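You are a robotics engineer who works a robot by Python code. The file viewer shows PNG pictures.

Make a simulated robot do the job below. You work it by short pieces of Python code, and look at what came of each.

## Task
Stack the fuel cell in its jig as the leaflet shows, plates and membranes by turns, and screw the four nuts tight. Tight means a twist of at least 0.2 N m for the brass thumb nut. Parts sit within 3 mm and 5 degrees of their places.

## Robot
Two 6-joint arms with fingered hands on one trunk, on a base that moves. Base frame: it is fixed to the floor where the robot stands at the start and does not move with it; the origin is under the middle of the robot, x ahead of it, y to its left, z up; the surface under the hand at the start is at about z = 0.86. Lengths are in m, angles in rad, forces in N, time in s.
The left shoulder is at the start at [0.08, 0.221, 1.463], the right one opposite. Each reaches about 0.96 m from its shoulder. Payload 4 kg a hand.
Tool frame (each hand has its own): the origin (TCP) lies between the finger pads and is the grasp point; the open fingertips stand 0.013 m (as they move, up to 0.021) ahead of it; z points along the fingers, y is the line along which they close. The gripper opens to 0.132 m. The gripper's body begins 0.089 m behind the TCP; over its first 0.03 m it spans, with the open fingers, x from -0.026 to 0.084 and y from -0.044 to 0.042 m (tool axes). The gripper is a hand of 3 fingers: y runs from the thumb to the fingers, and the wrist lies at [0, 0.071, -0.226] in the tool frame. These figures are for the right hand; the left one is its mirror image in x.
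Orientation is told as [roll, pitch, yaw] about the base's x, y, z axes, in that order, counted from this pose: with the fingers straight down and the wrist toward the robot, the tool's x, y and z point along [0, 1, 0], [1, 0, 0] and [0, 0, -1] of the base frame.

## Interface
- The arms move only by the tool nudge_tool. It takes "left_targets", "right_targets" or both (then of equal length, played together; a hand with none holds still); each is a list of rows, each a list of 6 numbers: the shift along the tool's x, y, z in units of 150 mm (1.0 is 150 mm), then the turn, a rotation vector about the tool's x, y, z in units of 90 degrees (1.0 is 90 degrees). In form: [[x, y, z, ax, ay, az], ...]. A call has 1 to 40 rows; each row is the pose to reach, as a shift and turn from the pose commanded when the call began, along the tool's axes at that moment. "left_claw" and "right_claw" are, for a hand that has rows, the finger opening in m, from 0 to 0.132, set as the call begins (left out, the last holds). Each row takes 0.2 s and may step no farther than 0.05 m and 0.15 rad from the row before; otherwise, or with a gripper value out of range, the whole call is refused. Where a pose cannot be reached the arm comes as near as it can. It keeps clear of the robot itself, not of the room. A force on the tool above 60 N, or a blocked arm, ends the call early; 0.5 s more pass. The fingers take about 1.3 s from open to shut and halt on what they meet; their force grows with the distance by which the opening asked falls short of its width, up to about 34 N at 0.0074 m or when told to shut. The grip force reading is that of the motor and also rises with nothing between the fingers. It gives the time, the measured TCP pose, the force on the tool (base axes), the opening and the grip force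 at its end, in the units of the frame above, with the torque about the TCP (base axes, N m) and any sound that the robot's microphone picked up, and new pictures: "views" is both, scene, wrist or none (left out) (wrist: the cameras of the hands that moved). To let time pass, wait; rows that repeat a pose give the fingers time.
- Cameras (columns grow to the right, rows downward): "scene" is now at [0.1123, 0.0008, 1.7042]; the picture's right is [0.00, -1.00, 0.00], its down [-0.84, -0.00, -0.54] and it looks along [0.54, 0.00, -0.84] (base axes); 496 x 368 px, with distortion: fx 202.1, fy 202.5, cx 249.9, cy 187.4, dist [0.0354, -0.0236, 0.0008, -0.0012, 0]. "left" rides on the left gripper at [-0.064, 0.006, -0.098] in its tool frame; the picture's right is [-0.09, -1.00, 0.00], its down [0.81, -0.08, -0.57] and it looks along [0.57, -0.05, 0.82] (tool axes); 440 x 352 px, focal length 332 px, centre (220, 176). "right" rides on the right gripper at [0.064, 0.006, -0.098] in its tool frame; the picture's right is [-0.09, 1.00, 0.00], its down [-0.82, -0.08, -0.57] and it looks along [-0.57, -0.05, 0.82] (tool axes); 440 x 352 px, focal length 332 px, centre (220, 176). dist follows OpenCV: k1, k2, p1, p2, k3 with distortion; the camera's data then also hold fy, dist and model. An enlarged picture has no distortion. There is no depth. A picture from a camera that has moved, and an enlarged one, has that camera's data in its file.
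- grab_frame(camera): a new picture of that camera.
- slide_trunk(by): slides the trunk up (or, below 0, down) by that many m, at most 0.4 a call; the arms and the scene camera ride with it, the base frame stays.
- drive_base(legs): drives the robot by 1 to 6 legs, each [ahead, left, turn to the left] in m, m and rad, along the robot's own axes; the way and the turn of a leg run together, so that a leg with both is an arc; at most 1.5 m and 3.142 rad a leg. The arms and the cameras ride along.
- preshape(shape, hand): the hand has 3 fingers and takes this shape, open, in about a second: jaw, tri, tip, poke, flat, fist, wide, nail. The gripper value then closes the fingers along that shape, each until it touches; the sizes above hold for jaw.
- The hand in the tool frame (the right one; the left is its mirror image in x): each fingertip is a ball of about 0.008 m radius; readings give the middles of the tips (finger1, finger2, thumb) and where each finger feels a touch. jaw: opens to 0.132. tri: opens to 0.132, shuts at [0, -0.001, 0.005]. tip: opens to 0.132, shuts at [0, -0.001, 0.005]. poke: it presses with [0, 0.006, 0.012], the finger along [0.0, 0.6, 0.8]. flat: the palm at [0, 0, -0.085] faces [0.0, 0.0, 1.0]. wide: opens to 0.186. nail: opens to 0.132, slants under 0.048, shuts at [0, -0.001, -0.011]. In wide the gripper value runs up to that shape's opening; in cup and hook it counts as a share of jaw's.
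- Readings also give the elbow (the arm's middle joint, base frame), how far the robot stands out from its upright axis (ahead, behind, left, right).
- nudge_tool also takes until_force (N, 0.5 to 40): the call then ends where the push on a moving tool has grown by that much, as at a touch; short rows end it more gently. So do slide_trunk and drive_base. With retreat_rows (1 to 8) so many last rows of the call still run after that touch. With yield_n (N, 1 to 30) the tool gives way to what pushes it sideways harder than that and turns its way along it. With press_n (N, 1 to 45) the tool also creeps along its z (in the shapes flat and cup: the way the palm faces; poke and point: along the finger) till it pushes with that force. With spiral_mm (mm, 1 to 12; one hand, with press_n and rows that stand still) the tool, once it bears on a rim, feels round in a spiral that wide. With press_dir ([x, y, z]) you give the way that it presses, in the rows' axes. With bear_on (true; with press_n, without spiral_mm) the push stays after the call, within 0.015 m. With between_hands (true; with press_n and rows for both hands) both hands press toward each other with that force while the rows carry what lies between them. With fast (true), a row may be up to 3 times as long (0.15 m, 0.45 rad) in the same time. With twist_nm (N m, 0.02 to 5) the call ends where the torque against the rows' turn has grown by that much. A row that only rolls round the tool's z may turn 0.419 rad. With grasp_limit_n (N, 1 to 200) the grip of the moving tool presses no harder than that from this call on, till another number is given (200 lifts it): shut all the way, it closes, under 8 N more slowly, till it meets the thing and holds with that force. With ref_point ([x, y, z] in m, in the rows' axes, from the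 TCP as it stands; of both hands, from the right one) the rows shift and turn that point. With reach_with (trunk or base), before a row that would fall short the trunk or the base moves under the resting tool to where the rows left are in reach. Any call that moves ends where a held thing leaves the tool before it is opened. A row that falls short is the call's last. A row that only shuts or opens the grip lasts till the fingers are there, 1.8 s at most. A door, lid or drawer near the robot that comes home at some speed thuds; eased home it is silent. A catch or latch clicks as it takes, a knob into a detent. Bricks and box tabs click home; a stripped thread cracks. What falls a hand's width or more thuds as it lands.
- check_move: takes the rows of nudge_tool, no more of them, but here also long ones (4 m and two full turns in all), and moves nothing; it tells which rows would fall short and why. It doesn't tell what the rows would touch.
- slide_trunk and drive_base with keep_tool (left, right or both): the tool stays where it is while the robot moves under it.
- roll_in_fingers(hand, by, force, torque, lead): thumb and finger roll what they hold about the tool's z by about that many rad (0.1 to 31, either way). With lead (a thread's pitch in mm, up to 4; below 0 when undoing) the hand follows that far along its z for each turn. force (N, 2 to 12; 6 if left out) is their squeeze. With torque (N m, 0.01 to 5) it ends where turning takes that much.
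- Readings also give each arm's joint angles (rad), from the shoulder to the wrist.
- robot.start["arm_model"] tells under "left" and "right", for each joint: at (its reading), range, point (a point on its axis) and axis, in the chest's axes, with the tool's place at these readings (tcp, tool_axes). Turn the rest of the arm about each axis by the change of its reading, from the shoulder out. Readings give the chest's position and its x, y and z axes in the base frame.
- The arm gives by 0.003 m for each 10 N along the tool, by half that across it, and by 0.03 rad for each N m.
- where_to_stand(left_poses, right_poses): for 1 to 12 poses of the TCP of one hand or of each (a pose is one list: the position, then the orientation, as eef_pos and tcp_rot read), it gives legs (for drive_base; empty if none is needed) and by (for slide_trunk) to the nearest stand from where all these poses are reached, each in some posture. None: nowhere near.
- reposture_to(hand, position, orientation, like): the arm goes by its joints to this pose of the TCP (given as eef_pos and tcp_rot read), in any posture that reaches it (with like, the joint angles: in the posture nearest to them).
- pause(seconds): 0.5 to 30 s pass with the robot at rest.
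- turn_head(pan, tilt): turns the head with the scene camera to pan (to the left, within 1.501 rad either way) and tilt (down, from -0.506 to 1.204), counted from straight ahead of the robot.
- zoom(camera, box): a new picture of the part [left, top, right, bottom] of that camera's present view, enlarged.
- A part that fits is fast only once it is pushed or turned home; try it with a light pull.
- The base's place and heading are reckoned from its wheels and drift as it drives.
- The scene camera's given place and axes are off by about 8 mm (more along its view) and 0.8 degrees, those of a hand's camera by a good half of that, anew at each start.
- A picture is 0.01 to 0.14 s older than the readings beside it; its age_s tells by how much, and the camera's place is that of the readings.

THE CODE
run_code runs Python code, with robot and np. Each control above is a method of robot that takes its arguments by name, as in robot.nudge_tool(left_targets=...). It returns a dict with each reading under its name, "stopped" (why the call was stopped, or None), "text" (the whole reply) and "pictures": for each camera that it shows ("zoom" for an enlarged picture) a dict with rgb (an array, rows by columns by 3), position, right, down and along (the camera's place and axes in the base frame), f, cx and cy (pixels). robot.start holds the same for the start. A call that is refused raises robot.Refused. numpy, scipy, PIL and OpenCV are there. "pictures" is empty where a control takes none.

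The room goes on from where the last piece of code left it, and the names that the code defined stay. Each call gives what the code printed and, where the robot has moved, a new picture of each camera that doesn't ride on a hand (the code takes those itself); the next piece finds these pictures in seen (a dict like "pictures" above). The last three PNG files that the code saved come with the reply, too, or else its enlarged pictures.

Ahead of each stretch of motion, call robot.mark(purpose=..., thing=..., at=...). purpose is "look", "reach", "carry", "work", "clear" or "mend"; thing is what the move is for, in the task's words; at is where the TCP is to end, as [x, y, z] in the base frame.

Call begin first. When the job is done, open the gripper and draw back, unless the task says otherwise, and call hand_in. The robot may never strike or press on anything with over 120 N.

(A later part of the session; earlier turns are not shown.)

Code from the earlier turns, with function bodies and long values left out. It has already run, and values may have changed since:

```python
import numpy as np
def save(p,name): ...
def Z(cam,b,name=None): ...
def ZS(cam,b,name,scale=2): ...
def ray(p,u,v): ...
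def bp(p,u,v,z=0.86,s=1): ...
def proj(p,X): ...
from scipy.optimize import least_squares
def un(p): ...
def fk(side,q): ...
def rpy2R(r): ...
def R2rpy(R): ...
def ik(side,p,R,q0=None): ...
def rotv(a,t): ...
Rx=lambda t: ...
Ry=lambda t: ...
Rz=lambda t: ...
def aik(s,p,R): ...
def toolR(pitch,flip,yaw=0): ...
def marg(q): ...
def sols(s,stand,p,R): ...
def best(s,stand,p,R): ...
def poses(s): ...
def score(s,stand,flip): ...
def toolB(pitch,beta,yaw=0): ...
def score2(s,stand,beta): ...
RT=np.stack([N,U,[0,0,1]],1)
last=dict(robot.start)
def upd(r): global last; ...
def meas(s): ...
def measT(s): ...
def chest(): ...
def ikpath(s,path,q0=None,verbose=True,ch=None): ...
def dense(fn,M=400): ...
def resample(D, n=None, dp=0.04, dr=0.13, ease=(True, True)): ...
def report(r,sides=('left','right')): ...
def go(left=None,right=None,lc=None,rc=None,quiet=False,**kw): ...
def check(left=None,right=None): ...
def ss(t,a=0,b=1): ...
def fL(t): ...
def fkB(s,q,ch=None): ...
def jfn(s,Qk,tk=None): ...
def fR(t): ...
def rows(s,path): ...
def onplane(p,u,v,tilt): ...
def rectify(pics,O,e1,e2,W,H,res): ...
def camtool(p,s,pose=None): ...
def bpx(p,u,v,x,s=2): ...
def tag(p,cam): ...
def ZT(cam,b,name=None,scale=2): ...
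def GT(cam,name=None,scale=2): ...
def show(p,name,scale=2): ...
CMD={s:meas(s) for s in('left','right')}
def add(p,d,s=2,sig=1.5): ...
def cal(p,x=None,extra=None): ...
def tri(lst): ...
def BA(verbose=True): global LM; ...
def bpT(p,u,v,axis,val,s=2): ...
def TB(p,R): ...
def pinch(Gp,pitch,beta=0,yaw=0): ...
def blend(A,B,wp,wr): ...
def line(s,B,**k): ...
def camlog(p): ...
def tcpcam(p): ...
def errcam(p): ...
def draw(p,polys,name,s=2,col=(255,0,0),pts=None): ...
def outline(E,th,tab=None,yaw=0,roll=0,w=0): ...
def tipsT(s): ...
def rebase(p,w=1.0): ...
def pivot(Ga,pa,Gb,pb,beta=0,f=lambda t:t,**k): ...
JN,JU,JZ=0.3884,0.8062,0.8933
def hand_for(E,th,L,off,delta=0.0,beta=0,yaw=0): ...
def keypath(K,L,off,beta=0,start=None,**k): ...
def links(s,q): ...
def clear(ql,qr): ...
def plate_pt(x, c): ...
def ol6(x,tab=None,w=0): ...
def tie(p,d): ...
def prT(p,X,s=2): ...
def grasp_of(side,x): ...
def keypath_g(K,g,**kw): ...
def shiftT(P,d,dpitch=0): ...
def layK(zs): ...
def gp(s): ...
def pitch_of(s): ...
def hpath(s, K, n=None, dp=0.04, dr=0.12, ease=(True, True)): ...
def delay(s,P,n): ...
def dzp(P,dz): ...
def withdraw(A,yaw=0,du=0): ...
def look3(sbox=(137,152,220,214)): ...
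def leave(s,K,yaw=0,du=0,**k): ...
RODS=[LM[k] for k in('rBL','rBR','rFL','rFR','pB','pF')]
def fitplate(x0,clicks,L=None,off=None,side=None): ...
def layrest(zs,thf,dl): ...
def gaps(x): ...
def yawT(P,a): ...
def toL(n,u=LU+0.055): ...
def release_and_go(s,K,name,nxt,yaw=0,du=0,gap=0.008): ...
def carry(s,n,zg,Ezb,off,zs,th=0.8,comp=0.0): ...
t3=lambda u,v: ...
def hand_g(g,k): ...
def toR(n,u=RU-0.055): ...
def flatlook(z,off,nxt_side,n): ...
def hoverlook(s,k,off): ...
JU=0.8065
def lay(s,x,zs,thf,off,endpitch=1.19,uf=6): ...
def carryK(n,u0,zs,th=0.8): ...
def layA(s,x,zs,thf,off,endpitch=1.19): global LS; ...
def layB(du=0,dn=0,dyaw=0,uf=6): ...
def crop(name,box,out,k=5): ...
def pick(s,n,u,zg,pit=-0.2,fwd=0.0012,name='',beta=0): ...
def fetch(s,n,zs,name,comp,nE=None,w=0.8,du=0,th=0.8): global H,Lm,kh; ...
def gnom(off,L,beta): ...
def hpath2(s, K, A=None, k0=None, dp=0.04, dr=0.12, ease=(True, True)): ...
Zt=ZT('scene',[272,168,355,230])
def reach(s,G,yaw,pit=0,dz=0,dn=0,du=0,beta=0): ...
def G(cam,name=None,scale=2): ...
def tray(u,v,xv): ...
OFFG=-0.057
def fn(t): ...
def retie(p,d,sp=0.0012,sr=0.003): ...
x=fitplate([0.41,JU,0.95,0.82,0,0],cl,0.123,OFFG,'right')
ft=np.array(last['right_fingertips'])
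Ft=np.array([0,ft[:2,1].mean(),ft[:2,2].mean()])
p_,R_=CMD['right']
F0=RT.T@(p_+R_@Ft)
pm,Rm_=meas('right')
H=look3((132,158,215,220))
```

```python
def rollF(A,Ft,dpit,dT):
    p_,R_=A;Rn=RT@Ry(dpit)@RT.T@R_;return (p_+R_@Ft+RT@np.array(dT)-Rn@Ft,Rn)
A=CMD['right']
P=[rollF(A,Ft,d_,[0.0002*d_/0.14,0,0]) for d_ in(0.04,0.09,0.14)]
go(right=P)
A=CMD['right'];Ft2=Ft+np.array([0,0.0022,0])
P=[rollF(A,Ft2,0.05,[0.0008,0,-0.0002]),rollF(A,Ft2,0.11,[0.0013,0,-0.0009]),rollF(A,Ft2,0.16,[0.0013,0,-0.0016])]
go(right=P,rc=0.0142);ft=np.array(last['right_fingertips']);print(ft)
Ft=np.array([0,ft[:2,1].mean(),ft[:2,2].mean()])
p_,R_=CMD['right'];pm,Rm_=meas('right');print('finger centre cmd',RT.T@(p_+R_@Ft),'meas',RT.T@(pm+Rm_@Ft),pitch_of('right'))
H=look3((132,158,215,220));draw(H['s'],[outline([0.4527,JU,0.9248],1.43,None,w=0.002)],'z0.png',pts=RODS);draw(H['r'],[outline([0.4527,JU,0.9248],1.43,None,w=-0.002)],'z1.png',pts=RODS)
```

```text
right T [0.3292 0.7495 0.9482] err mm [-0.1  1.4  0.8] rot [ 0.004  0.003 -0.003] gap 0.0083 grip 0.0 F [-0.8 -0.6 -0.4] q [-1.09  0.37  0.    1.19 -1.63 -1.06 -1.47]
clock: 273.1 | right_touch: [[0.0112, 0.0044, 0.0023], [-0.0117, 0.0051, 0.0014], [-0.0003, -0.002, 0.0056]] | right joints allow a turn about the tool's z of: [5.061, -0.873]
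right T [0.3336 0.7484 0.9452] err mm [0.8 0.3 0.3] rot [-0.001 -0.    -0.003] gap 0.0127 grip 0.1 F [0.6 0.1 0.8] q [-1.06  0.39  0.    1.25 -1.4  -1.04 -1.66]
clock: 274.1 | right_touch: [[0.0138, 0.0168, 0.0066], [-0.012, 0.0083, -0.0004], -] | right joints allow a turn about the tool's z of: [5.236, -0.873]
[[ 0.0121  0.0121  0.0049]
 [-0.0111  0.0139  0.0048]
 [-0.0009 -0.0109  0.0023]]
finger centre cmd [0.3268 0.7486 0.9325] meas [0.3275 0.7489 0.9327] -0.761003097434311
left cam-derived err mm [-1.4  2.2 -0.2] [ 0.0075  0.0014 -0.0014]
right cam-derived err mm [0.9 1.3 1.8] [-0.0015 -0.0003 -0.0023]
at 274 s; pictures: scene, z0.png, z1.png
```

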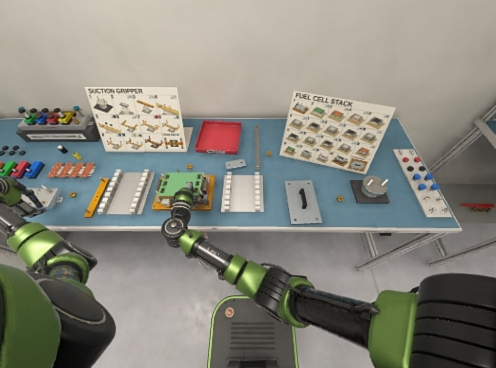

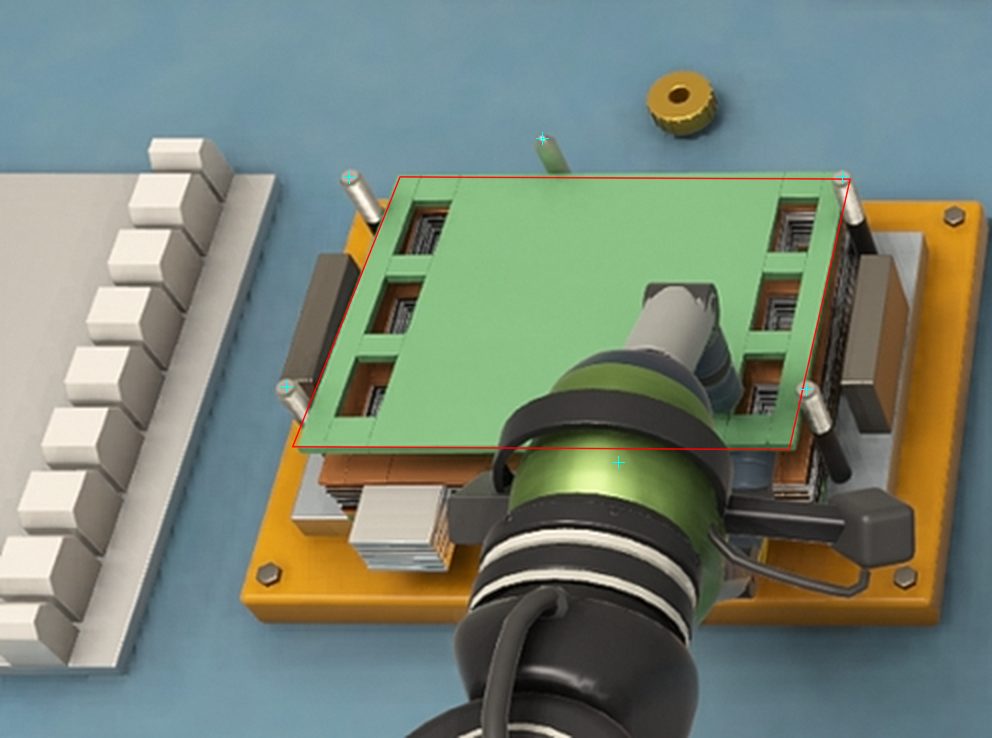

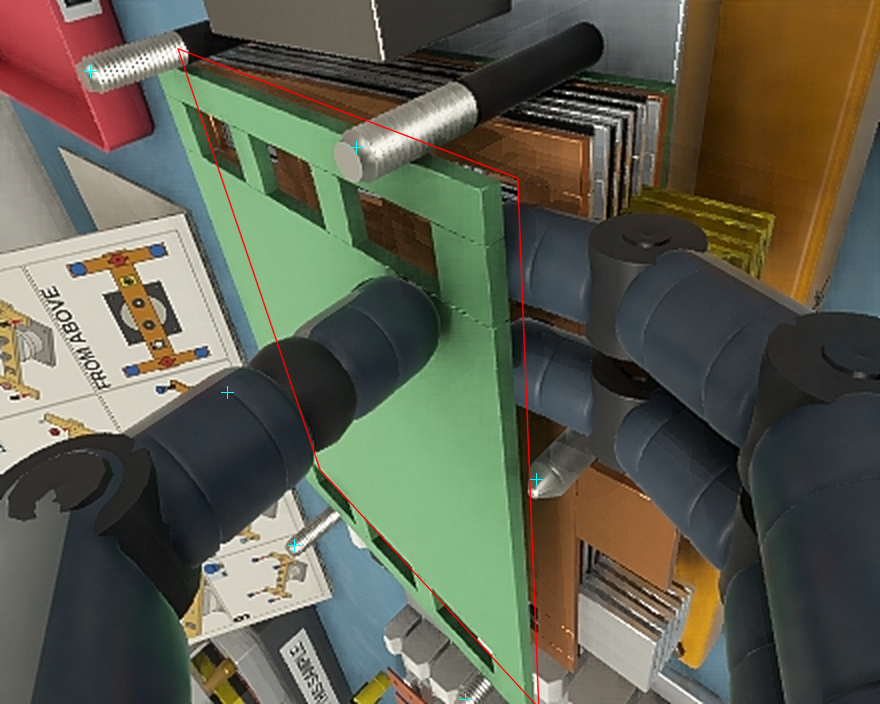

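```python
DN,DU=0.13,0.03
for nm,s_,G_,yw in [('pick','right',[0.347,0.283,0.897],-1.525),('lift','right',[0.347,0.283,1.02],-1.525),('jig','right',[JN,JU,0.99],0),('jig low','right',[JN,JU,0.963],0),('n4','left',[0.374,1.3066,0.869],0.5),('n1','left',[0.534,0.8135,0.869],-0.4),('n2','right',[0.623,0.416,0.869],-0.3),('n3','right',[0.3597,0.114,0.869],-1.0),('FL','left',[0.3438,0.896,0.945],0),('BL','left',[0.4338,0.896,0.945],-0.1),('FR','right',[0.3433,0.7164,0.945],0),('BR','right',[0.4336,0.7165,0.945],0)]:
    q,D=reach(s_,G_,yw,0,0,DN,DU);print(nm,round(D,3),None if q is None else q.round(2))
    Pt=[pinch(np.array(G_)-[DN,DU,0],0,0,yw)]
A=CMD['right']
W=[shiftT(A,d_) for d_ in([-0.003,0,0.0003],[-0.007,0,0.0003],[-0.012,0,0],[-0.018,0,0],[-0.027,0,0.003])]
Pgo=W+hpath2('right',[[0.275,0.72,0.975,-0.68,0,-0.05],[0.25,0.60,1.01,-0.45,0,-0.4],[0.225,0.40,1.015,-0.15,0,-1.1],[0.217,0.253,0.985,0,0,-1.525]],A=W[-1])
Q=ikpath('right',Pgo);r=check(right=Pgo)
for s_,G_,yw in [('left',[0.3438,0.896,0.945],0),('left',[0.4338,0.896,0.945],-0.1),('right',[0.3433,0.7164,0.945],0),('right',[0.347,0.283,0.897],-1.525),('right',[0.3597,0.114,0.869],-1.0)]:
    print(s_,G_);check(**{s_:[pinch(np.array(G_)-[DN,DU,0],0,0,yw)]})
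```

```text
pick 0.447 [-0.12 -0.06  0.    2.02 -0.75 -1.91 -1.77]
lift 0.382 [-0.12  0.1   0.    2.24 -0.89 -2.17 -2.08]
jig 0.619 [-0.99  0.65  0.    1.29 -0.58 -1.52 -2.23]
jig low 0.628 [-0.99  0.63  0.    1.24 -0.58 -1.46 -2.2 ]
n4 0.682 [ 1.02  0.69  0.    0.87  0.41 -0.96  2.48]
n1 0.571 [ 0.18  0.28  0.    1.53  0.39 -1.21  2.53]
n2 0.649 [-0.22  0.54  0.    1.11 -0.38 -1.05 -2.53]
n3 0.467 [ 0.4  -0.07  0.    1.94 -0.39 -1.29 -2.54]
FL 0.389 [ 0.48 -0.1   0.    2.22  0.3  -1.47  2.73]
BL 0.46 [ 0.39  0.11  0.    1.97  0.31 -1.45  2.71]
FR 0.542 [-0.97  0.34  0.    1.65 -0.57 -1.55 -2.28]
BR 0.593 [-0.84  0.49  0.    1.42 -0.51 -1.42 -2.35]
right rows 22 min margins [ 0.75  1.19  9.    0.37  1.45 -0.12  0.92] max step [0.13 0.04 0.   0.14 0.09 0.12 0.12] end [-0.12  0.04  0.    2.19 -0.84 -2.1  -1.98]
right hand would fall short: row 16, 17, 18, 19, 20, 21, 22 (row 16: joint 5 at its end (1 is at the shoulder); short by 0.021 m and 0.087 rad; the last pose is in reach with the trunk moved by 0.05 m; with reach_with the robot looks for a place from which the rows are in reach)
right fingertips at the last pose, as now bent (base frame): [[0.334, 0.01, 0.985], [0.352, -0.007, 0.985], [0.325, -0.015, 0.988]]
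left [0.3438, 0.896, 0.945]
every row is in reach
left fingertips at the last pose, as now bent (base frame): [[0.809, 0.4, 0.943], [0.79, 0.385, 0.943], [0.816, 0.372, 0.944]]
left [0.4338, 0.896, 0.945]
every row is in reach
left fingertips at the last pose, as now bent (base frame): [[0.867, 0.33, 0.943], [0.847, 0.317, 0.943], [0.872, 0.302, 0.944]]
right [0.3433, 0.7164, 0.945]
every row is in reach
right fingertips at the last pose, as now bent (base frame): [[0.651, 0.27, 0.945], [0.668, 0.286, 0.945], [0.674, 0.259, 0.948]]
right [0.347, 0.283, 0.897]
every row is in reach
right fingertips at the last pose, as now bent (base frame): [[0.334, 0.01, 0.897], [0.352, -0.007, 0.897], [0.325, -0.014, 0.9]]
right [0.3597, 0.114, 0.869]
every row is in reach
right fingertips at the last pose, as now bent (base frame): [[0.202, -0.108, 0.869], [0.226, -0.114, 0.869], [0.206, -0.134, 0.872]]
at 274 s; pictures: scene
```

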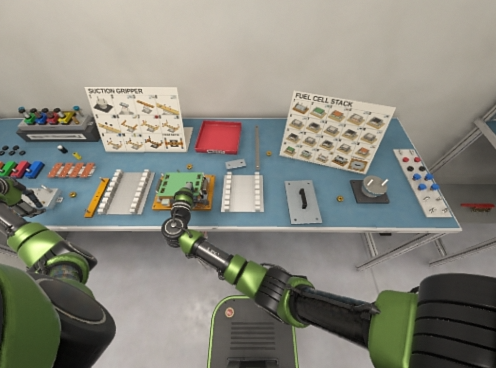

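```python
Pgo=W+hpath2('right',[[0.283,0.725,0.972,-0.70,0,-0.03],[0.29,0.62,1.005,-0.48,0,-0.35],[0.33,0.42,1.005,-0.17,0,-1.05],[0.347,0.283,0.955,0,0,-1.525]],A=W[-1])
Q=ikpath('right',Pgo);r=check(right=Pgo)
if 'short' not in r['text']:
    go(right=Pgo[:7])
    robot.mark(purpose='reach',thing='top end plate',at=list(RT@np.array([0.347,0.283,0.9])))
    go(right=Pgo[7:],rc=0.04)
    H=look3((132,158,215,220))
    draw(H['s'],[outline([JN+0.065,JU,0.9268],np.pi/2,None)],'z0.png');show(H['r'],'z1.png')
```

```text
right rows 22 min margins [0.76 1.43 9.   0.76 1.45 0.02 0.93] max step [0.09 0.04 0.   0.15 0.1  0.11 0.13] end [-0.15  0.33  0.    1.7  -0.77 -1.98 -1.8 ]
every row is in reach
right fingertips at the last pose, as now bent (base frame): [[0.439, -0.073, 0.955], [0.457, -0.089, 0.955], [0.43, -0.097, 0.958]]
right T [0.2795 0.72   0.9782] err mm [-0.3  0.4 -0.1] rot [ 0.001  0.007 -0.003] gap 0.0146 grip 0.1 F [ 0.5  0.3 -1. ] q [-1.12  0.28  0.    1.55 -1.25 -1.2  -1.87]
clock: 276.0 | right joints allow a turn about the tool's z of: [1.396, -0.873]
right T [0.3458 0.2827 0.9596] err mm [-1.2 -0.8  0.1] rot [-0.001  0.005 -0.003] gap 0.0407 grip 0.0 F [-0.1  0.1  0. ] q [-0.15  0.32  0.    1.73 -0.78 -2.   -1.81]
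clock: 279.5 | right joints allow a turn about the tool's z of: [0.0, -1.396]
left cam-derived err mm [-1.7  2.2 -0.1] [ 0.0075  0.0013 -0.0014]
right cam-derived err mm [-1.5  0.3  1.8] [-0.0006  0.0063 -0.0018]
at 280 s; pictures: scene, z0.png, z1.png
```

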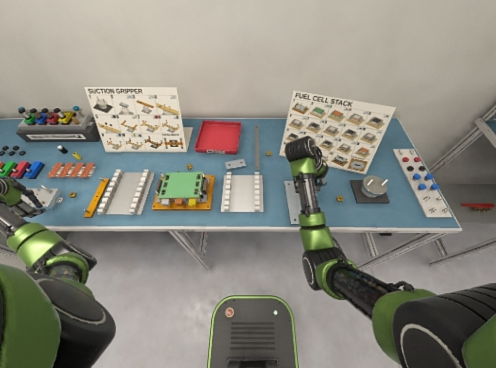

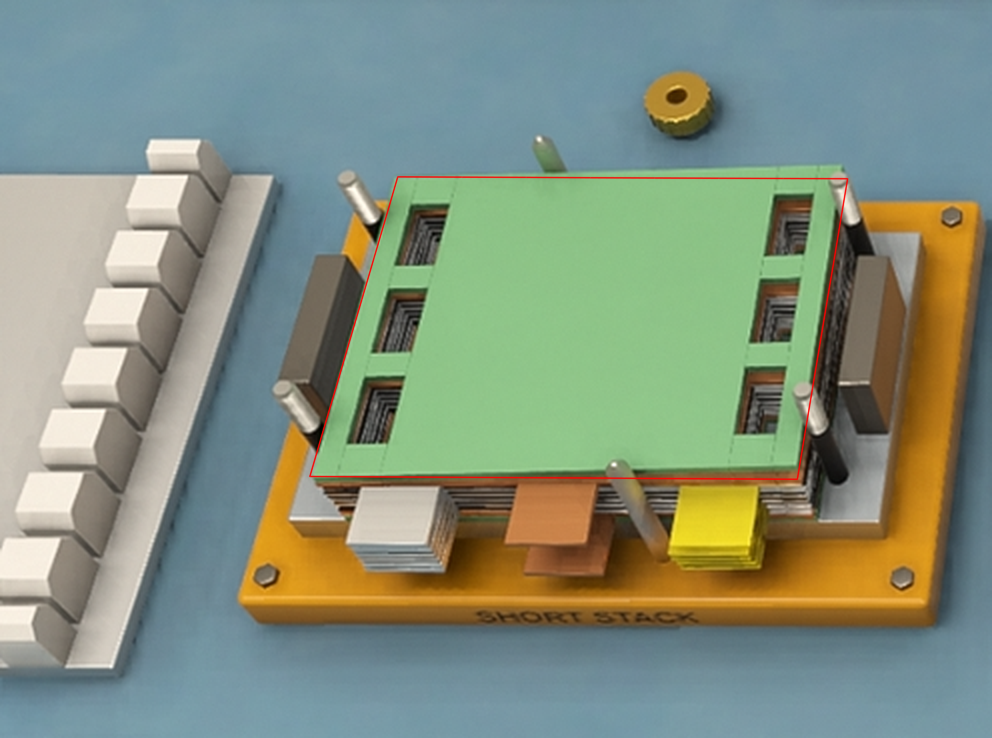

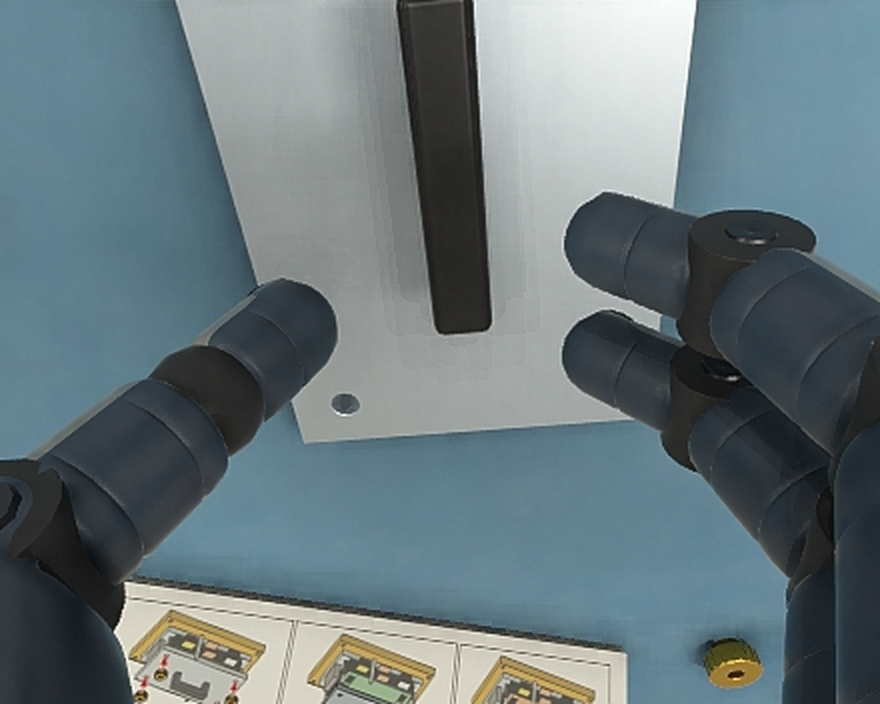

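```python
show(H['s'],'z0.png');crop('z0.png',(700,150,900,330),'c0.png',5);crop('z0.png',(590,360,870,540),'c1.png',4);crop('z0.png',(260,160,460,520),'c2.png',3)
```

```text
at 280 s; pictures: c0.png, c1.png, c2.png
```

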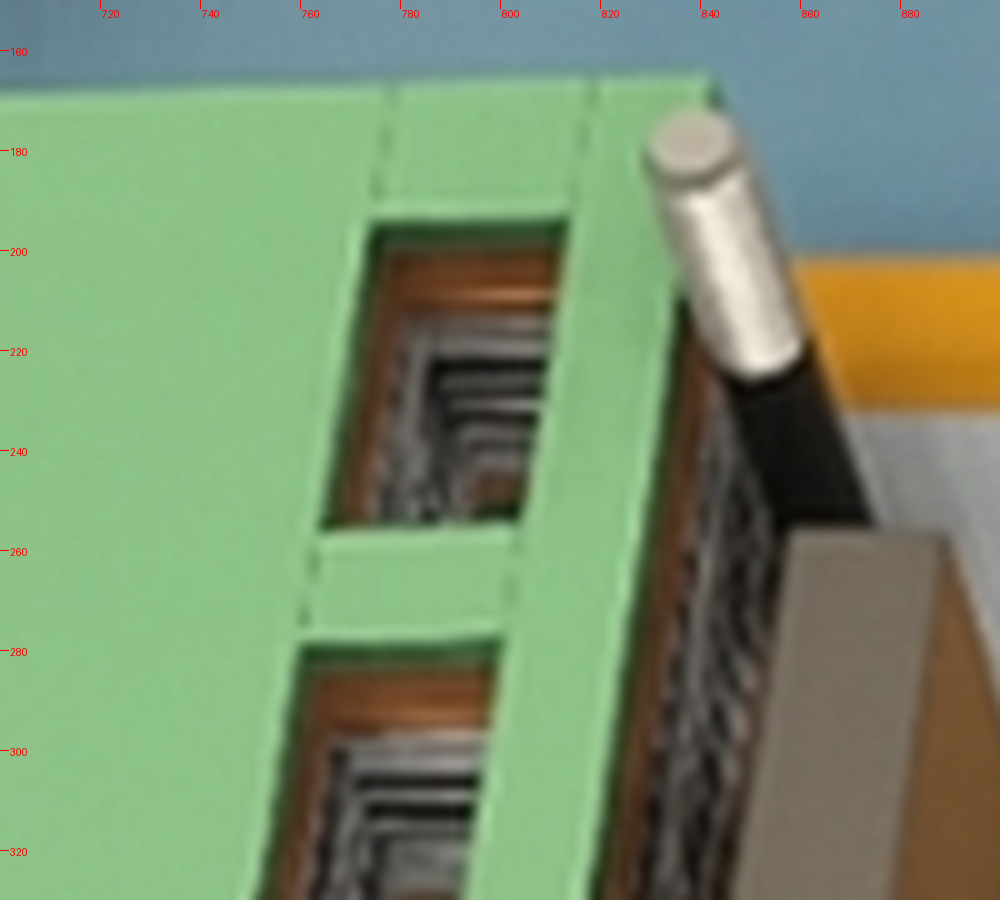

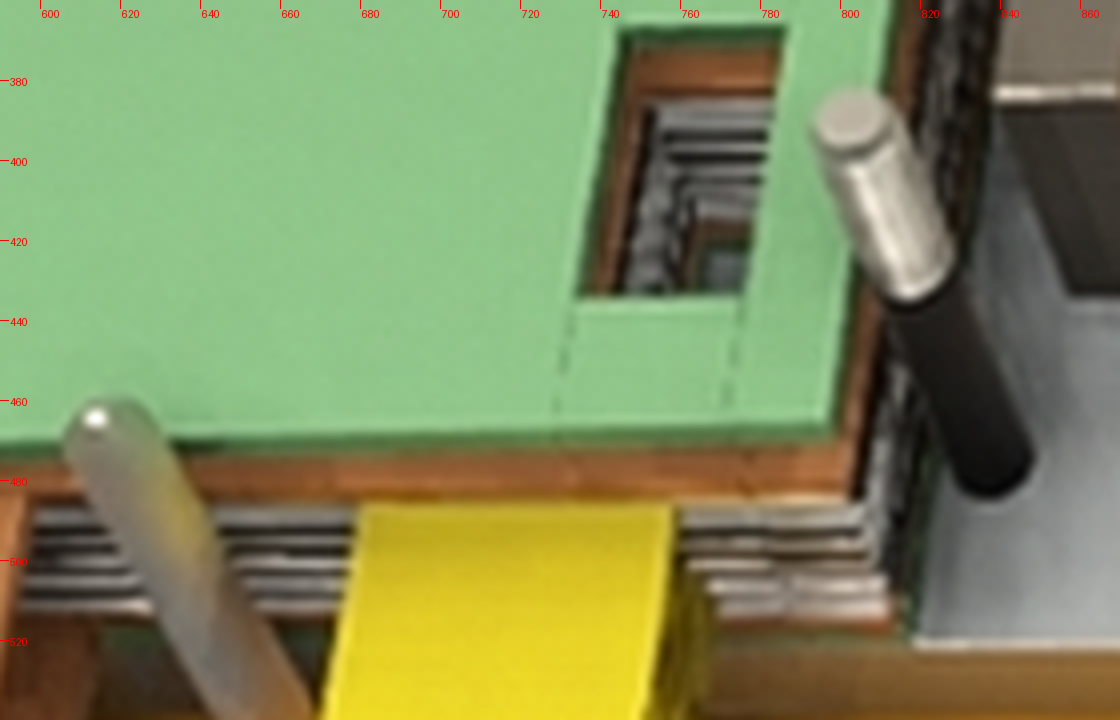

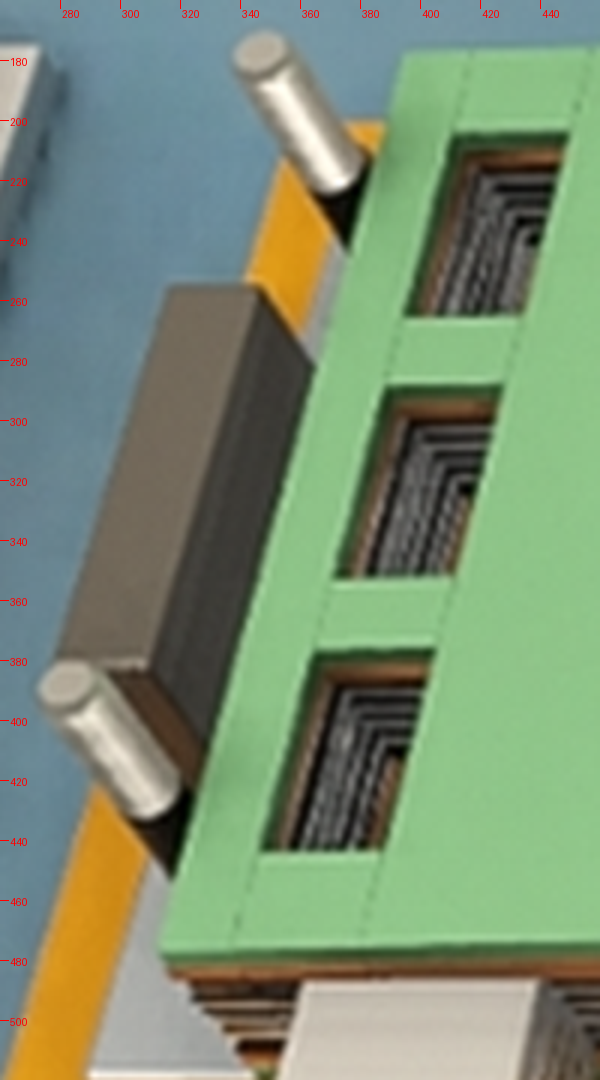

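```python
tie(H['s'],dict(rBR=(838.5,178.5),rFR=(804,390),rBL=(347,178),rFL=(283,388)))
cs=[((.002,-.085,0),(842,165)),((.002,.085,0),(394.5,177)),((.002,-.085,.13),(797.5,466)),((.002,.085,.13),(313.5,476))]
def res(x): return np.concatenate([prT(H['s'],plate_pt(x,c))-uv for c,uv in cs])
so=least_squares(lambda v:res([v[0],v[1],0.9248,np.pi/2,v[2],0]),[0.4534,JU,0],x_scale=0.001);print('flat',so.x,so.fun.round(1))
so=least_squares(lambda v:res(v),[0.4534,JU,0.9248,np.pi/2,0,0],x_scale=0.001);print('free',so.x,so.fun.round(1),[plate_pt(so.x,c).round(4).tolist() for c,_ in cs])
for c,uv in cs: print(bpT(H['s'],*uv,2,0.9268).round(4))
print(prT(H['s'],np.array([[0.4534,JU-0.085,0.9268],[0.4534,JU+0.085,0.9268],[0.3234,JU-0.085,0.9268],[0.3234,JU+0.085,0.9268]])))
```

```text
scene landmark offsets [[-0.5, 0.4], [0.6, -0.1], [0.4, 0.5], [0.1, 0.7]]
flat [0.4563 0.809  0.0252] [ 0.4  2.9 -3.1 -1.9  3.7  0.4 -1.1 -1.7]
free [ 0.4559  0.8083  0.9257  1.5754  0.0161 -0.0272] [-0.1  0.3  0.2 -0.4  0.  -0.3 -0.1  0.4] [[0.4573, 0.7234, 0.93], [0.4546, 0.8933, 0.9253], [0.3273, 0.7213, 0.9294], [0.3246, 0.8912, 0.9247]]
[0.4596 0.7243 0.9268]
[0.4531 0.8925 0.9268]
[0.3285 0.722  0.9268]
[0.3234 0.8901 0.9268]
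[[847.2733 178.6832]
 [397.431  176.7704]
 [796.992  479.1266]
 [309.5082 476.3911]]
at 280 s; pictures: none, as the robot has not moved
```

```python
for zz in(0.925,0.927,0.929,0.931): print(zz,prT(H['s'],np.array([0.3433,0.7164,zz])).round(1),prT(H['s'],np.array([0.3393,0.7164,zz])).round(1))
def res2(v):
    x_=np.array(v);return np.r_[res(x_),(plate_pt(x_,(-.002,.085,0.0))[2]-0.9228)*5000,(plate_pt(x_,(-.002,.085,0.13))[2]-0.9228)*5000]
so=least_squares(res2,[0.4534,JU,0.9248,np.pi/2,0,0],x_scale=0.001);xg=so.x;print(xg,so.fun.round(1))
print([plate_pt(xg,(-.002,b,a)).round(4).tolist() for b in(-.085,.085) for a in(0,0.021,0.112,0.13)])
zz_=ZT('scene',[190,184,211,200]);show(zz_,'c0.png')
```

```text
0.925 [820.8 432.6] [819.2 442.4]
0.927 [819.6 429.7] [818.  439.5]
0.929 [818.4 426.8] [816.8 436.6]
0.931 [817.2 423.8] [815.6 433.6]
[ 0.4547  0.8075  0.9272  1.5712  0.016  -0.0285] [ 0.6  0.1  0.1 -0.2  0.3 -0.6 -1.   0.5  0.1 -0.2]
[[0.4561, 0.7225, 0.9277], [0.4351, 0.7222, 0.9276], [0.3441, 0.7207, 0.9276], [0.3261, 0.7204, 0.9276], [0.4534, 0.8924, 0.9228], [0.4324, 0.8921, 0.9228], [0.3414, 0.8906, 0.9228], [0.3234, 0.8904, 0.9228]]
at 280 s; pictures: c0.png
```

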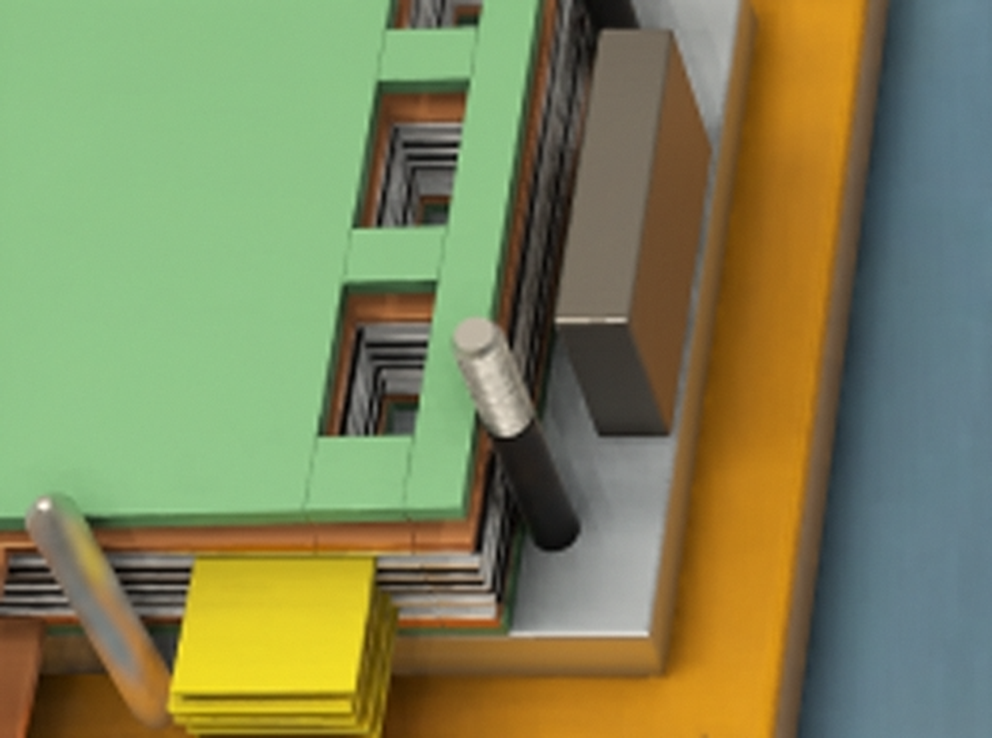

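```python
robot.mark(purpose='mend',thing='green insulator',at=list(RT@np.array([0.365,0.762,0.94])))
k0=[*gp('left'),0,0,0.5]
P=hpath2('left',[[0.28,1.12,1.02,0,0,0.25],[0.345,0.86,1.012,0,0,-0.3],[0.364,0.772,0.985,0,0,-0.44],[0.365,0.762,0.952,0,0,-0.45]],k0=k0)
Q=ikpath('left',P);print(min(clear(q,last['right_joint angles']) for q in Q));r=check(left=P)
if 'short' not in r['text']:
    go(left=P)
    p=GT('left');errcam(p);draw(p,[outline([0.4534,JU,0.9268],np.pi/2,None)],'z1.png',pts=RODS);Hm=p
```

```text
left rows 16 min margins [0.86 1.38 9.   0.63 2.44 0.36 0.34] max step [0.08 0.05 0.   0.12 0.01 0.07 0.02] end [ 0.16  0.23  0.    1.85  0.38 -1.47  2.61]
0.4195272135691883
every row is in reach
left fingertips at the last pose, as now bent (base frame): [[0.831, 0.215, 0.95], [0.807, 0.209, 0.95], [0.825, 0.187, 0.951]]
left T [0.3614 0.7642 0.9546] err mm [-3.1  2.  -1.9] rot [ 0.005 -0.001  0.002] gap 0.0092 grip 0.0 F [-0.1  0.1 -0.2] q [ 0.17  0.21  0.    1.87  0.38 -1.48  2.61]
clock: 283.2 | left joints allow a turn about the tool's z of: [1.047, -0.349]
left cam-derived err mm [-4.2  2.7 -0.6] [ 0.0031 -0.0005  0.0017]
at 283 s; pictures: scene, z1.png
```

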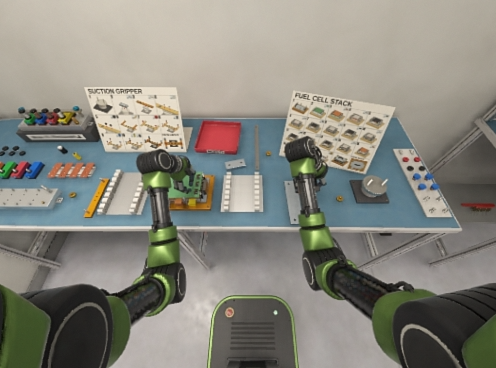

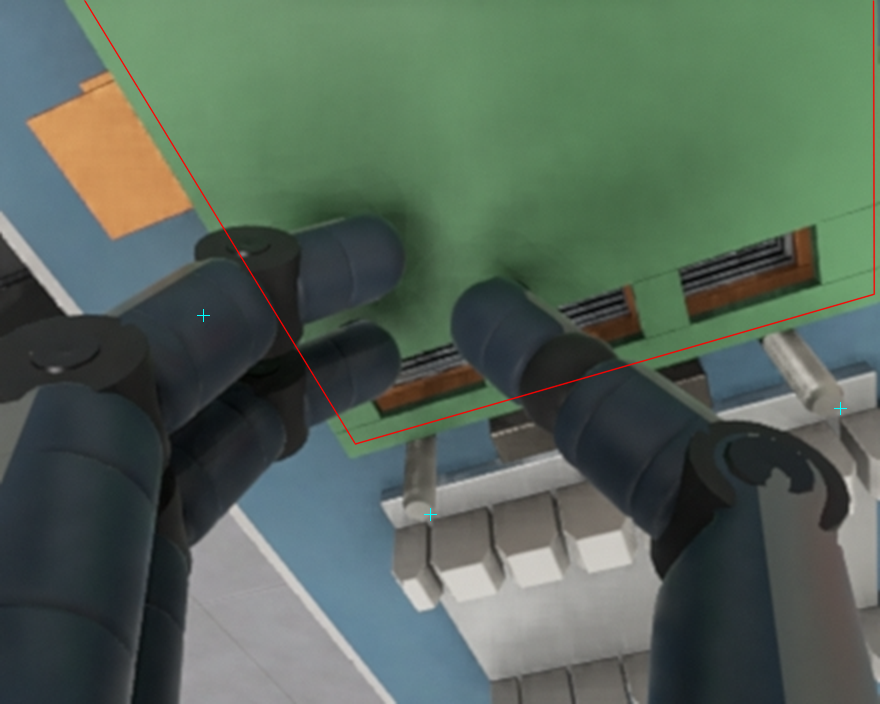

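```python
P=[pinch([0.367,0.762,z_],0,0,-0.45) for z_ in(0.947,0.943,0.940,0.938,0.936)]
r=go(left=P,until_force=2.5)
print('G z',gp('left'))
A=CMD['left']
P=[shiftT(A,d_) for d_ in([-0.0007,0.0009,0],[-0.0014,0.0018,0],[-0.002,0.0026,0],[-0.002,0.0026,0],[-0.002,0.0026,0],[-0.002,0.0026,0],[-0.002,0.0026,0])]
r=go(left=P,press_n=3);print(r['text'][:600]);print('G z',gp('left'))
p=GT('left');errcam(p);draw(p,[outline([0.4534,JU,0.9268],np.pi/2,None)],'z1.png',pts=RODS)
Hs=ZT('scene',[132,158,215,220]);draw(Hs,[outline([JN+0.065,JU,0.9268],np.pi/2,None)],'z0.png')
```

```text
STOPPED stopped in row 4 (left hand): the force on the tool changed by as much as was asked; the commanded pose now lies on the row's line, as far along as the tool got
left T [0.3646 0.7633 0.9469] err mm [0. 0. 0.] rot [0. 0. 0.] gap 0.0101 grip 0.1 F [-0.   0.3  1.3] q [ 0.17  0.21  0.    1.84  0.38 -1.46  2.6 ]
clock: 284.5 | left_touch: [-, -, [0.0052, -0.0149, 0.0142]] | left joints allow a turn about the tool's z of: [1.047, -0.349] | stopped in row 4 (left hand): the force on the tool changed by as much as was asked; the commanded pose now lies on the row's line, as far along as the tool got
G z [0.365  0.7631 0.9424]
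left T [0.3632 0.7645 0.9425] err mm [0. 0. 0.] rot [0. 0. 0.] gap 0.0102 grip 0.0 F [ 0.1 -0.1  4.9] q [ 0.17  0.2   0.    1.84  0.39 -1.45  2.58]
clock: 286.5 | left_mean force: [0.35, 0.11, 1.77] | left_touch: [-, -, [0.0012, -0.0137, 0.0139]] | right_mean force: [0.15, 0.1, 0.26] | left joints allow a turn about the tool's z of: [1.047, -0.349]
clock: 286.5
left_eef_pos: [0.8224, 0.2002, 0.9425]
left_tcp_rot: [-0.005, 0.001, 1.807]
left_ft_force: [0.0, -0.1, 4.9]
left_mean force: [0.35, 0.11, 1.77]
left_moment: [-0.06, -0.01, 0.0]
left_finger_gap: 0.0102
left_grip_force: 0.0
left_shape: jaw
left_fingertips: [[-0.0123, 0.0116, 0.0059], [0.0119, 0.0128, 0.0042], [-0.0001, -0.0123, 0.0042]]
left_touch: [-, -, [0.0012, -0.0137, 0.0139]]
left_joint angles: [0.171, 0.199, 0.0, 1.841, 0.387, -1.447, 2.585]
left_elbow: [0.5603, 0.4811, 1.0468]
right_eef_pos: [0.4371, -0.0905, 0.96]
right_tcp_rot: [0.006, 0.0, 0.728]
right_ft_force: [0.1, 0.1
G z [0.3637 0.7643 0.938 ]
left cam-derived err mm [-0.8  2.4 -0.3] [-0.0006 -0.0008  0.0004]
at 287 s; pictures: scene, z1.png, z0.png
```

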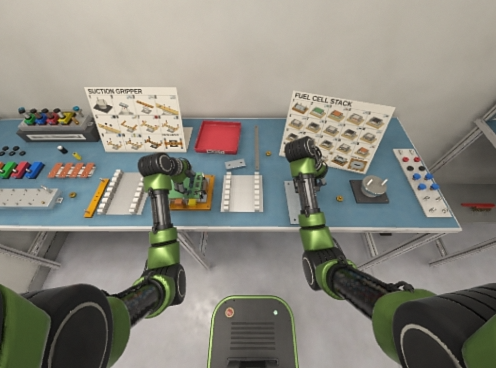

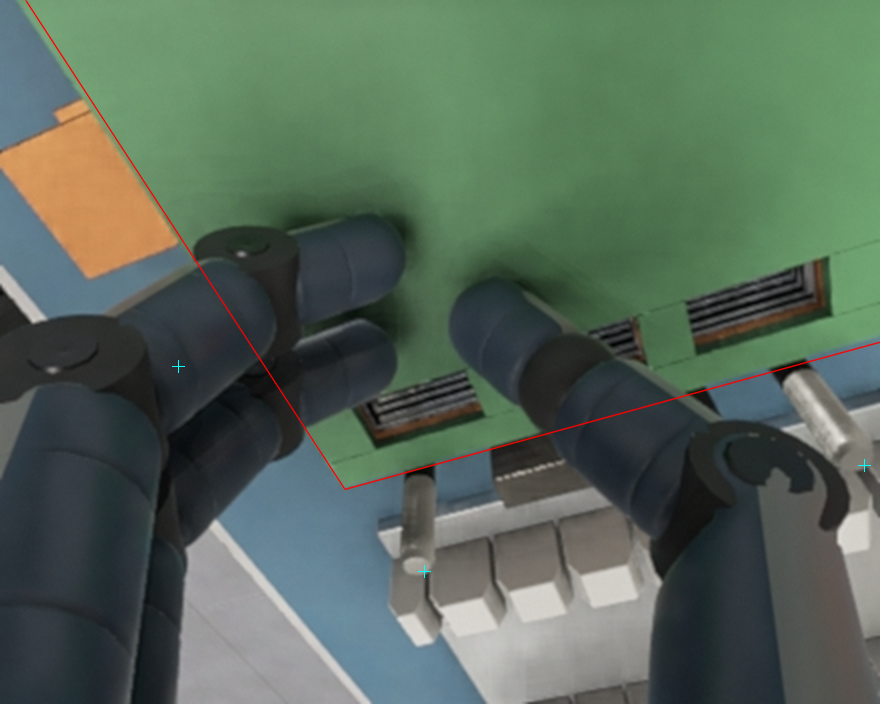

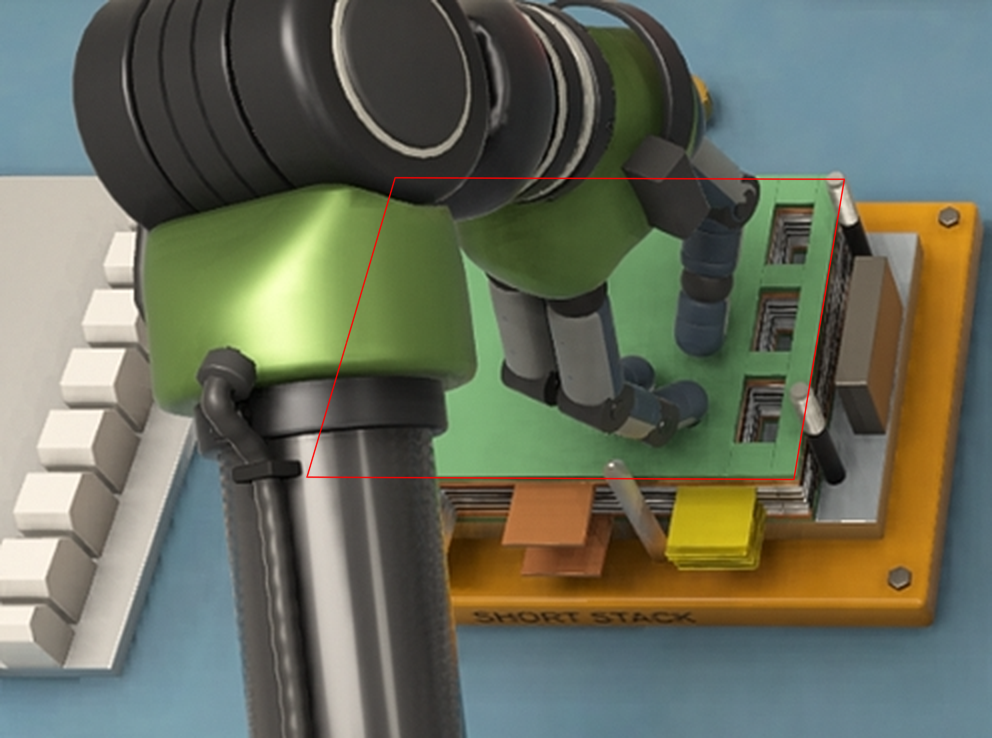

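```python
Hr=GT('right');show(Hr,'z1.png');crop('z1.png',(280,280,520,460),'c0.png',4);crop('z1.png',(380,0,500,60),'c1.png',6);show(Zt,'z0.png');crop('z0.png',(300,220,450,500),'c2.png',3)
errcam(Hr)
```

```text
right cam-derived err mm [-1.7 -1.6  1.6] [ 0.0005  0.0059 -0.0011]
at 287 s; pictures: c1.png, z0.png, c2.png
```

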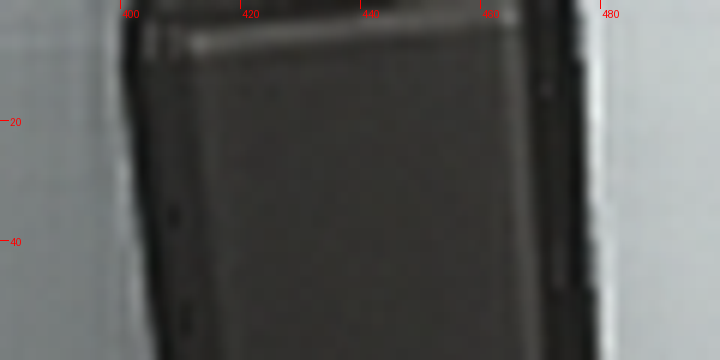

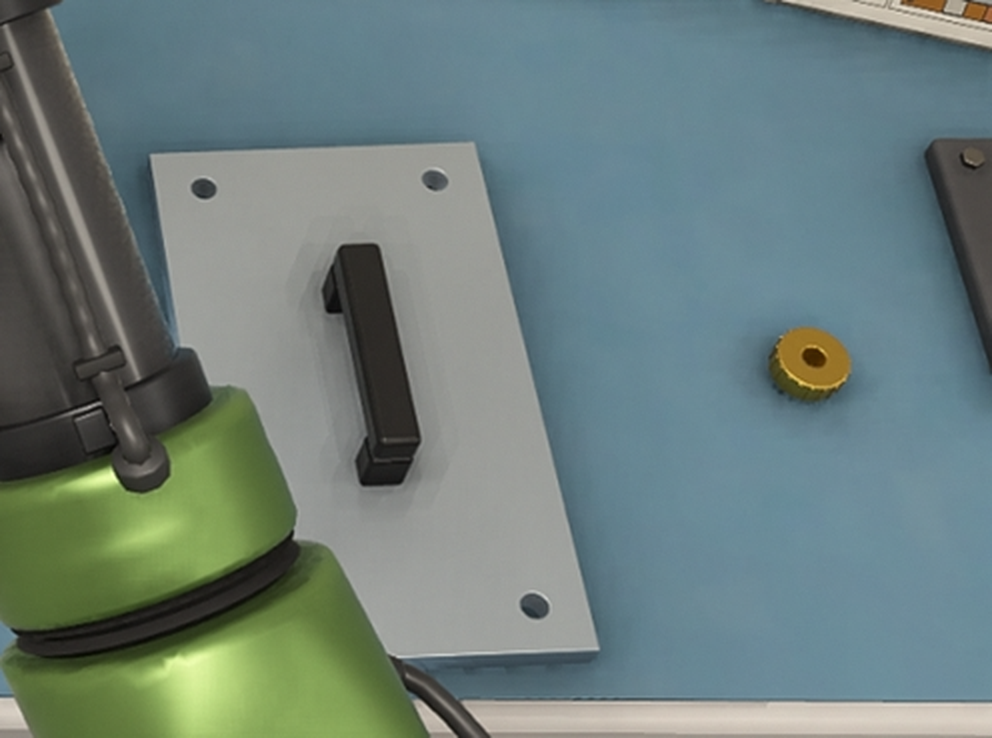

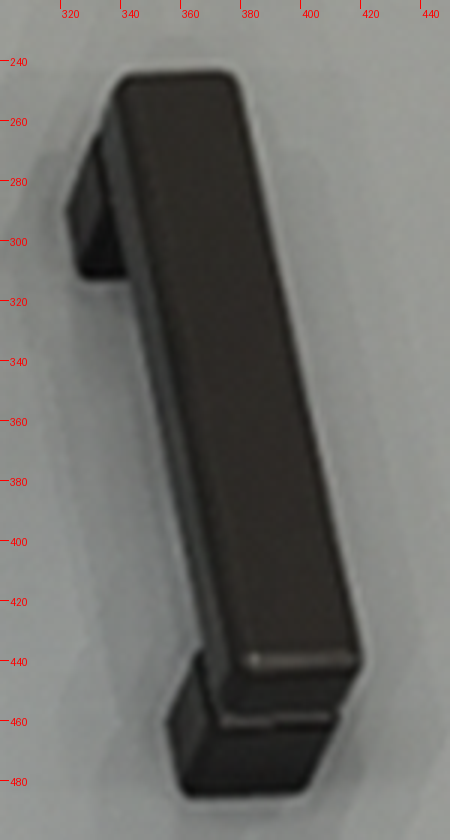

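```python
show(Hr,'z1.png');crop('z1.png',(280,280,520,460),'c0.png',4)
```

```text
at 287 s; pictures: z1.png, c0.png
```

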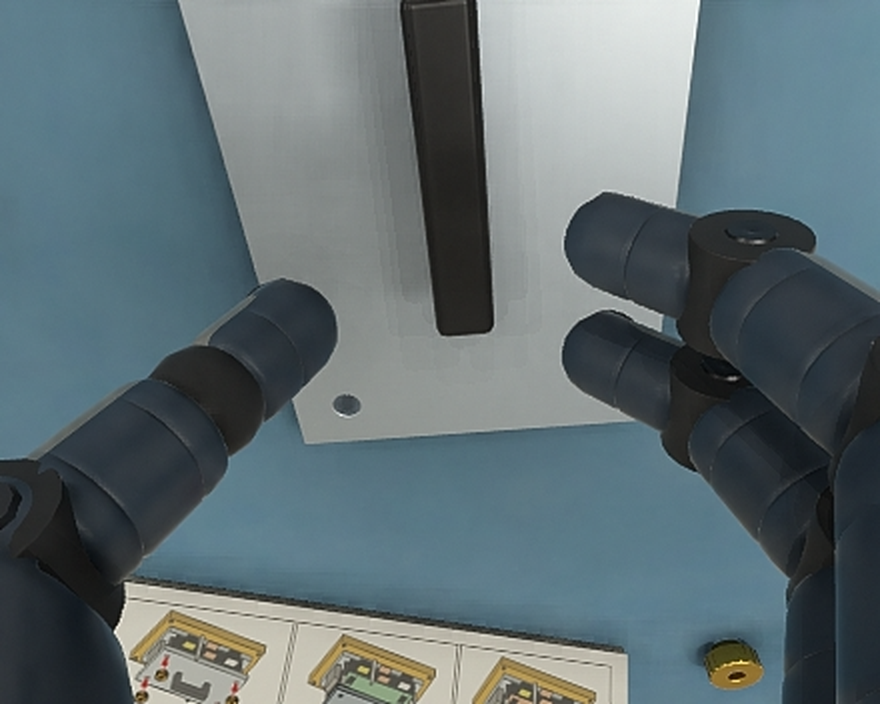

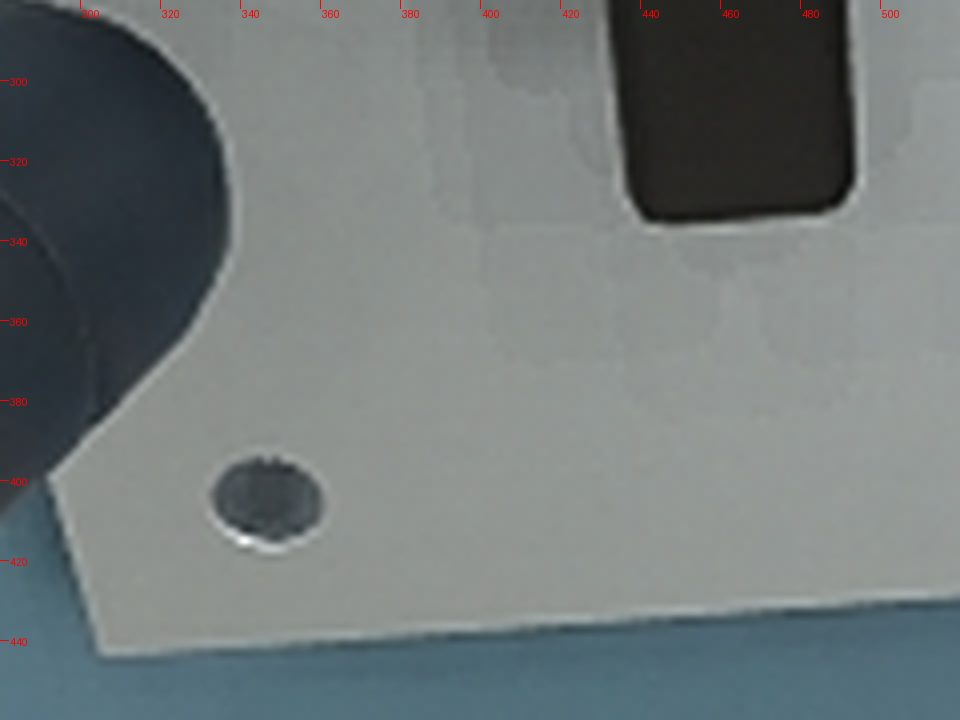

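```python
def tri(obs,x0):
    so=least_squares(lambda X:np.concatenate([prT(p,X)-uv for p,uv in obs]),x0,x_scale=0.001);return so.x.round(4),so.fun.round(1)
print('far end',tri([(Zt,(359,243.5)),(Hr,(466,334))],[0.39,0.283,0.9]))
print('near end',tri([(Zt,(398,441)),(Hr,(439,3))],[0.31,0.283,0.9]))
print('hole',tri([(Zt,(435,180)),(Hr,(347,405))],[0.44,0.24,0.87]))
print('corner',tri([(Zt,(474,142)),(Hr,(305,444))],[0.45,0.22,0.87]))
for zz in(0.869,0.870): print(zz,'hole',bpT(Hr,347,405,2,zz),'corner',bpT(Hr,305,444,2,zz),'edges',bpT(Hr,179,0,2,zz),bpT(Hr,699,0,2,zz),bpT(Hr,664,320,2,zz),bpT(Hr,630,421,2,zz),'hole dia',np.linalg.norm(bpT(Hr,333,405,2,zz)-bpT(Hr,361,405,2,zz)))
for zz in(0.898,0.9,0.902): print(zz,bpT(Hr,466,334,2,zz),bpT(Hr,439,3,2,zz),np.linalg.norm(bpT(Hr,401,8,2,zz)-bpT(Hr,477,3,2,zz)))
print('bar underside',[ (zz,prT(Zt,np.array([0.3065,0.281,zz])).round(0).tolist()) for zz in(0.87,0.888,0.89,0.892,0.9,0.902)])
print('nut2',bpT(Hr,736,675,2,0.8725),gp('right'),tcpcam(Hr))
```

```text
far end (array([0.3881, 0.2845, 0.9002]), array([-0.6,  5.8, -0.3,  4.5]))
near end (array([0.3024, 0.2819, 0.9092]), array([5.4, 3.7, 3.2, 1.9]))
hole (array([0.4512, 0.2365, 0.8516]), array([-1.5,  1.6, -1.5,  1.7]))
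corner (array([0.4719, 0.2166, 0.8498]), array([ 0.3, -0.1,  0.4, -0.2]))
0.869 hole [0.4361 0.241  0.869 ] corner [0.4544 0.2225 0.869 ] edges [0.3033 0.216  0.869 ] [0.3097 0.3463 0.869 ] [0.4051 0.3512 0.869 ] [0.4492 0.345  0.869 ] hole dia 0.010200787794537416
0.87 hole [0.4353 0.2412 0.87  ] corner [0.4535 0.2228 0.87  ] edges [0.3032 0.2163 0.87  ] [0.3096 0.346  0.87  ] [0.4044 0.3509 0.87  ] [0.4483 0.3447 0.87  ] hole dia 0.010146327433698357
0.898 [0.3881 0.2847 0.898 ] [0.3034 0.2812 0.898 ] 0.01621855830129724
0.9 [0.3867 0.2846 0.9   ] [0.3032 0.2812 0.9   ] 0.016013657771710876
0.902 [0.3854 0.2846 0.902 ] [0.3029 0.2812 0.902 ] 0.01580875724212457
bar underside [(0.87, [380.0, 485.0]), (0.888, [391.0, 462.0]), (0.89, [392.0, 460.0]), (0.892, [393.0, 457.0]), (0.9, [398.0, 447.0]), (0.902, [400.0, 444.0])]
nut2 [0.6222 0.4181 0.8725] [0.347 0.283 0.955] (array([ 0.4366, -0.0902,  0.9611]), array([[-0.6646,  0.7472, -0.0033],
       [ 0.7472,  0.6646,  0.0049],
       [ 0.0059,  0.0008, -1.    ]]))
at 287 s; pictures: none, as the robot has not moved
```

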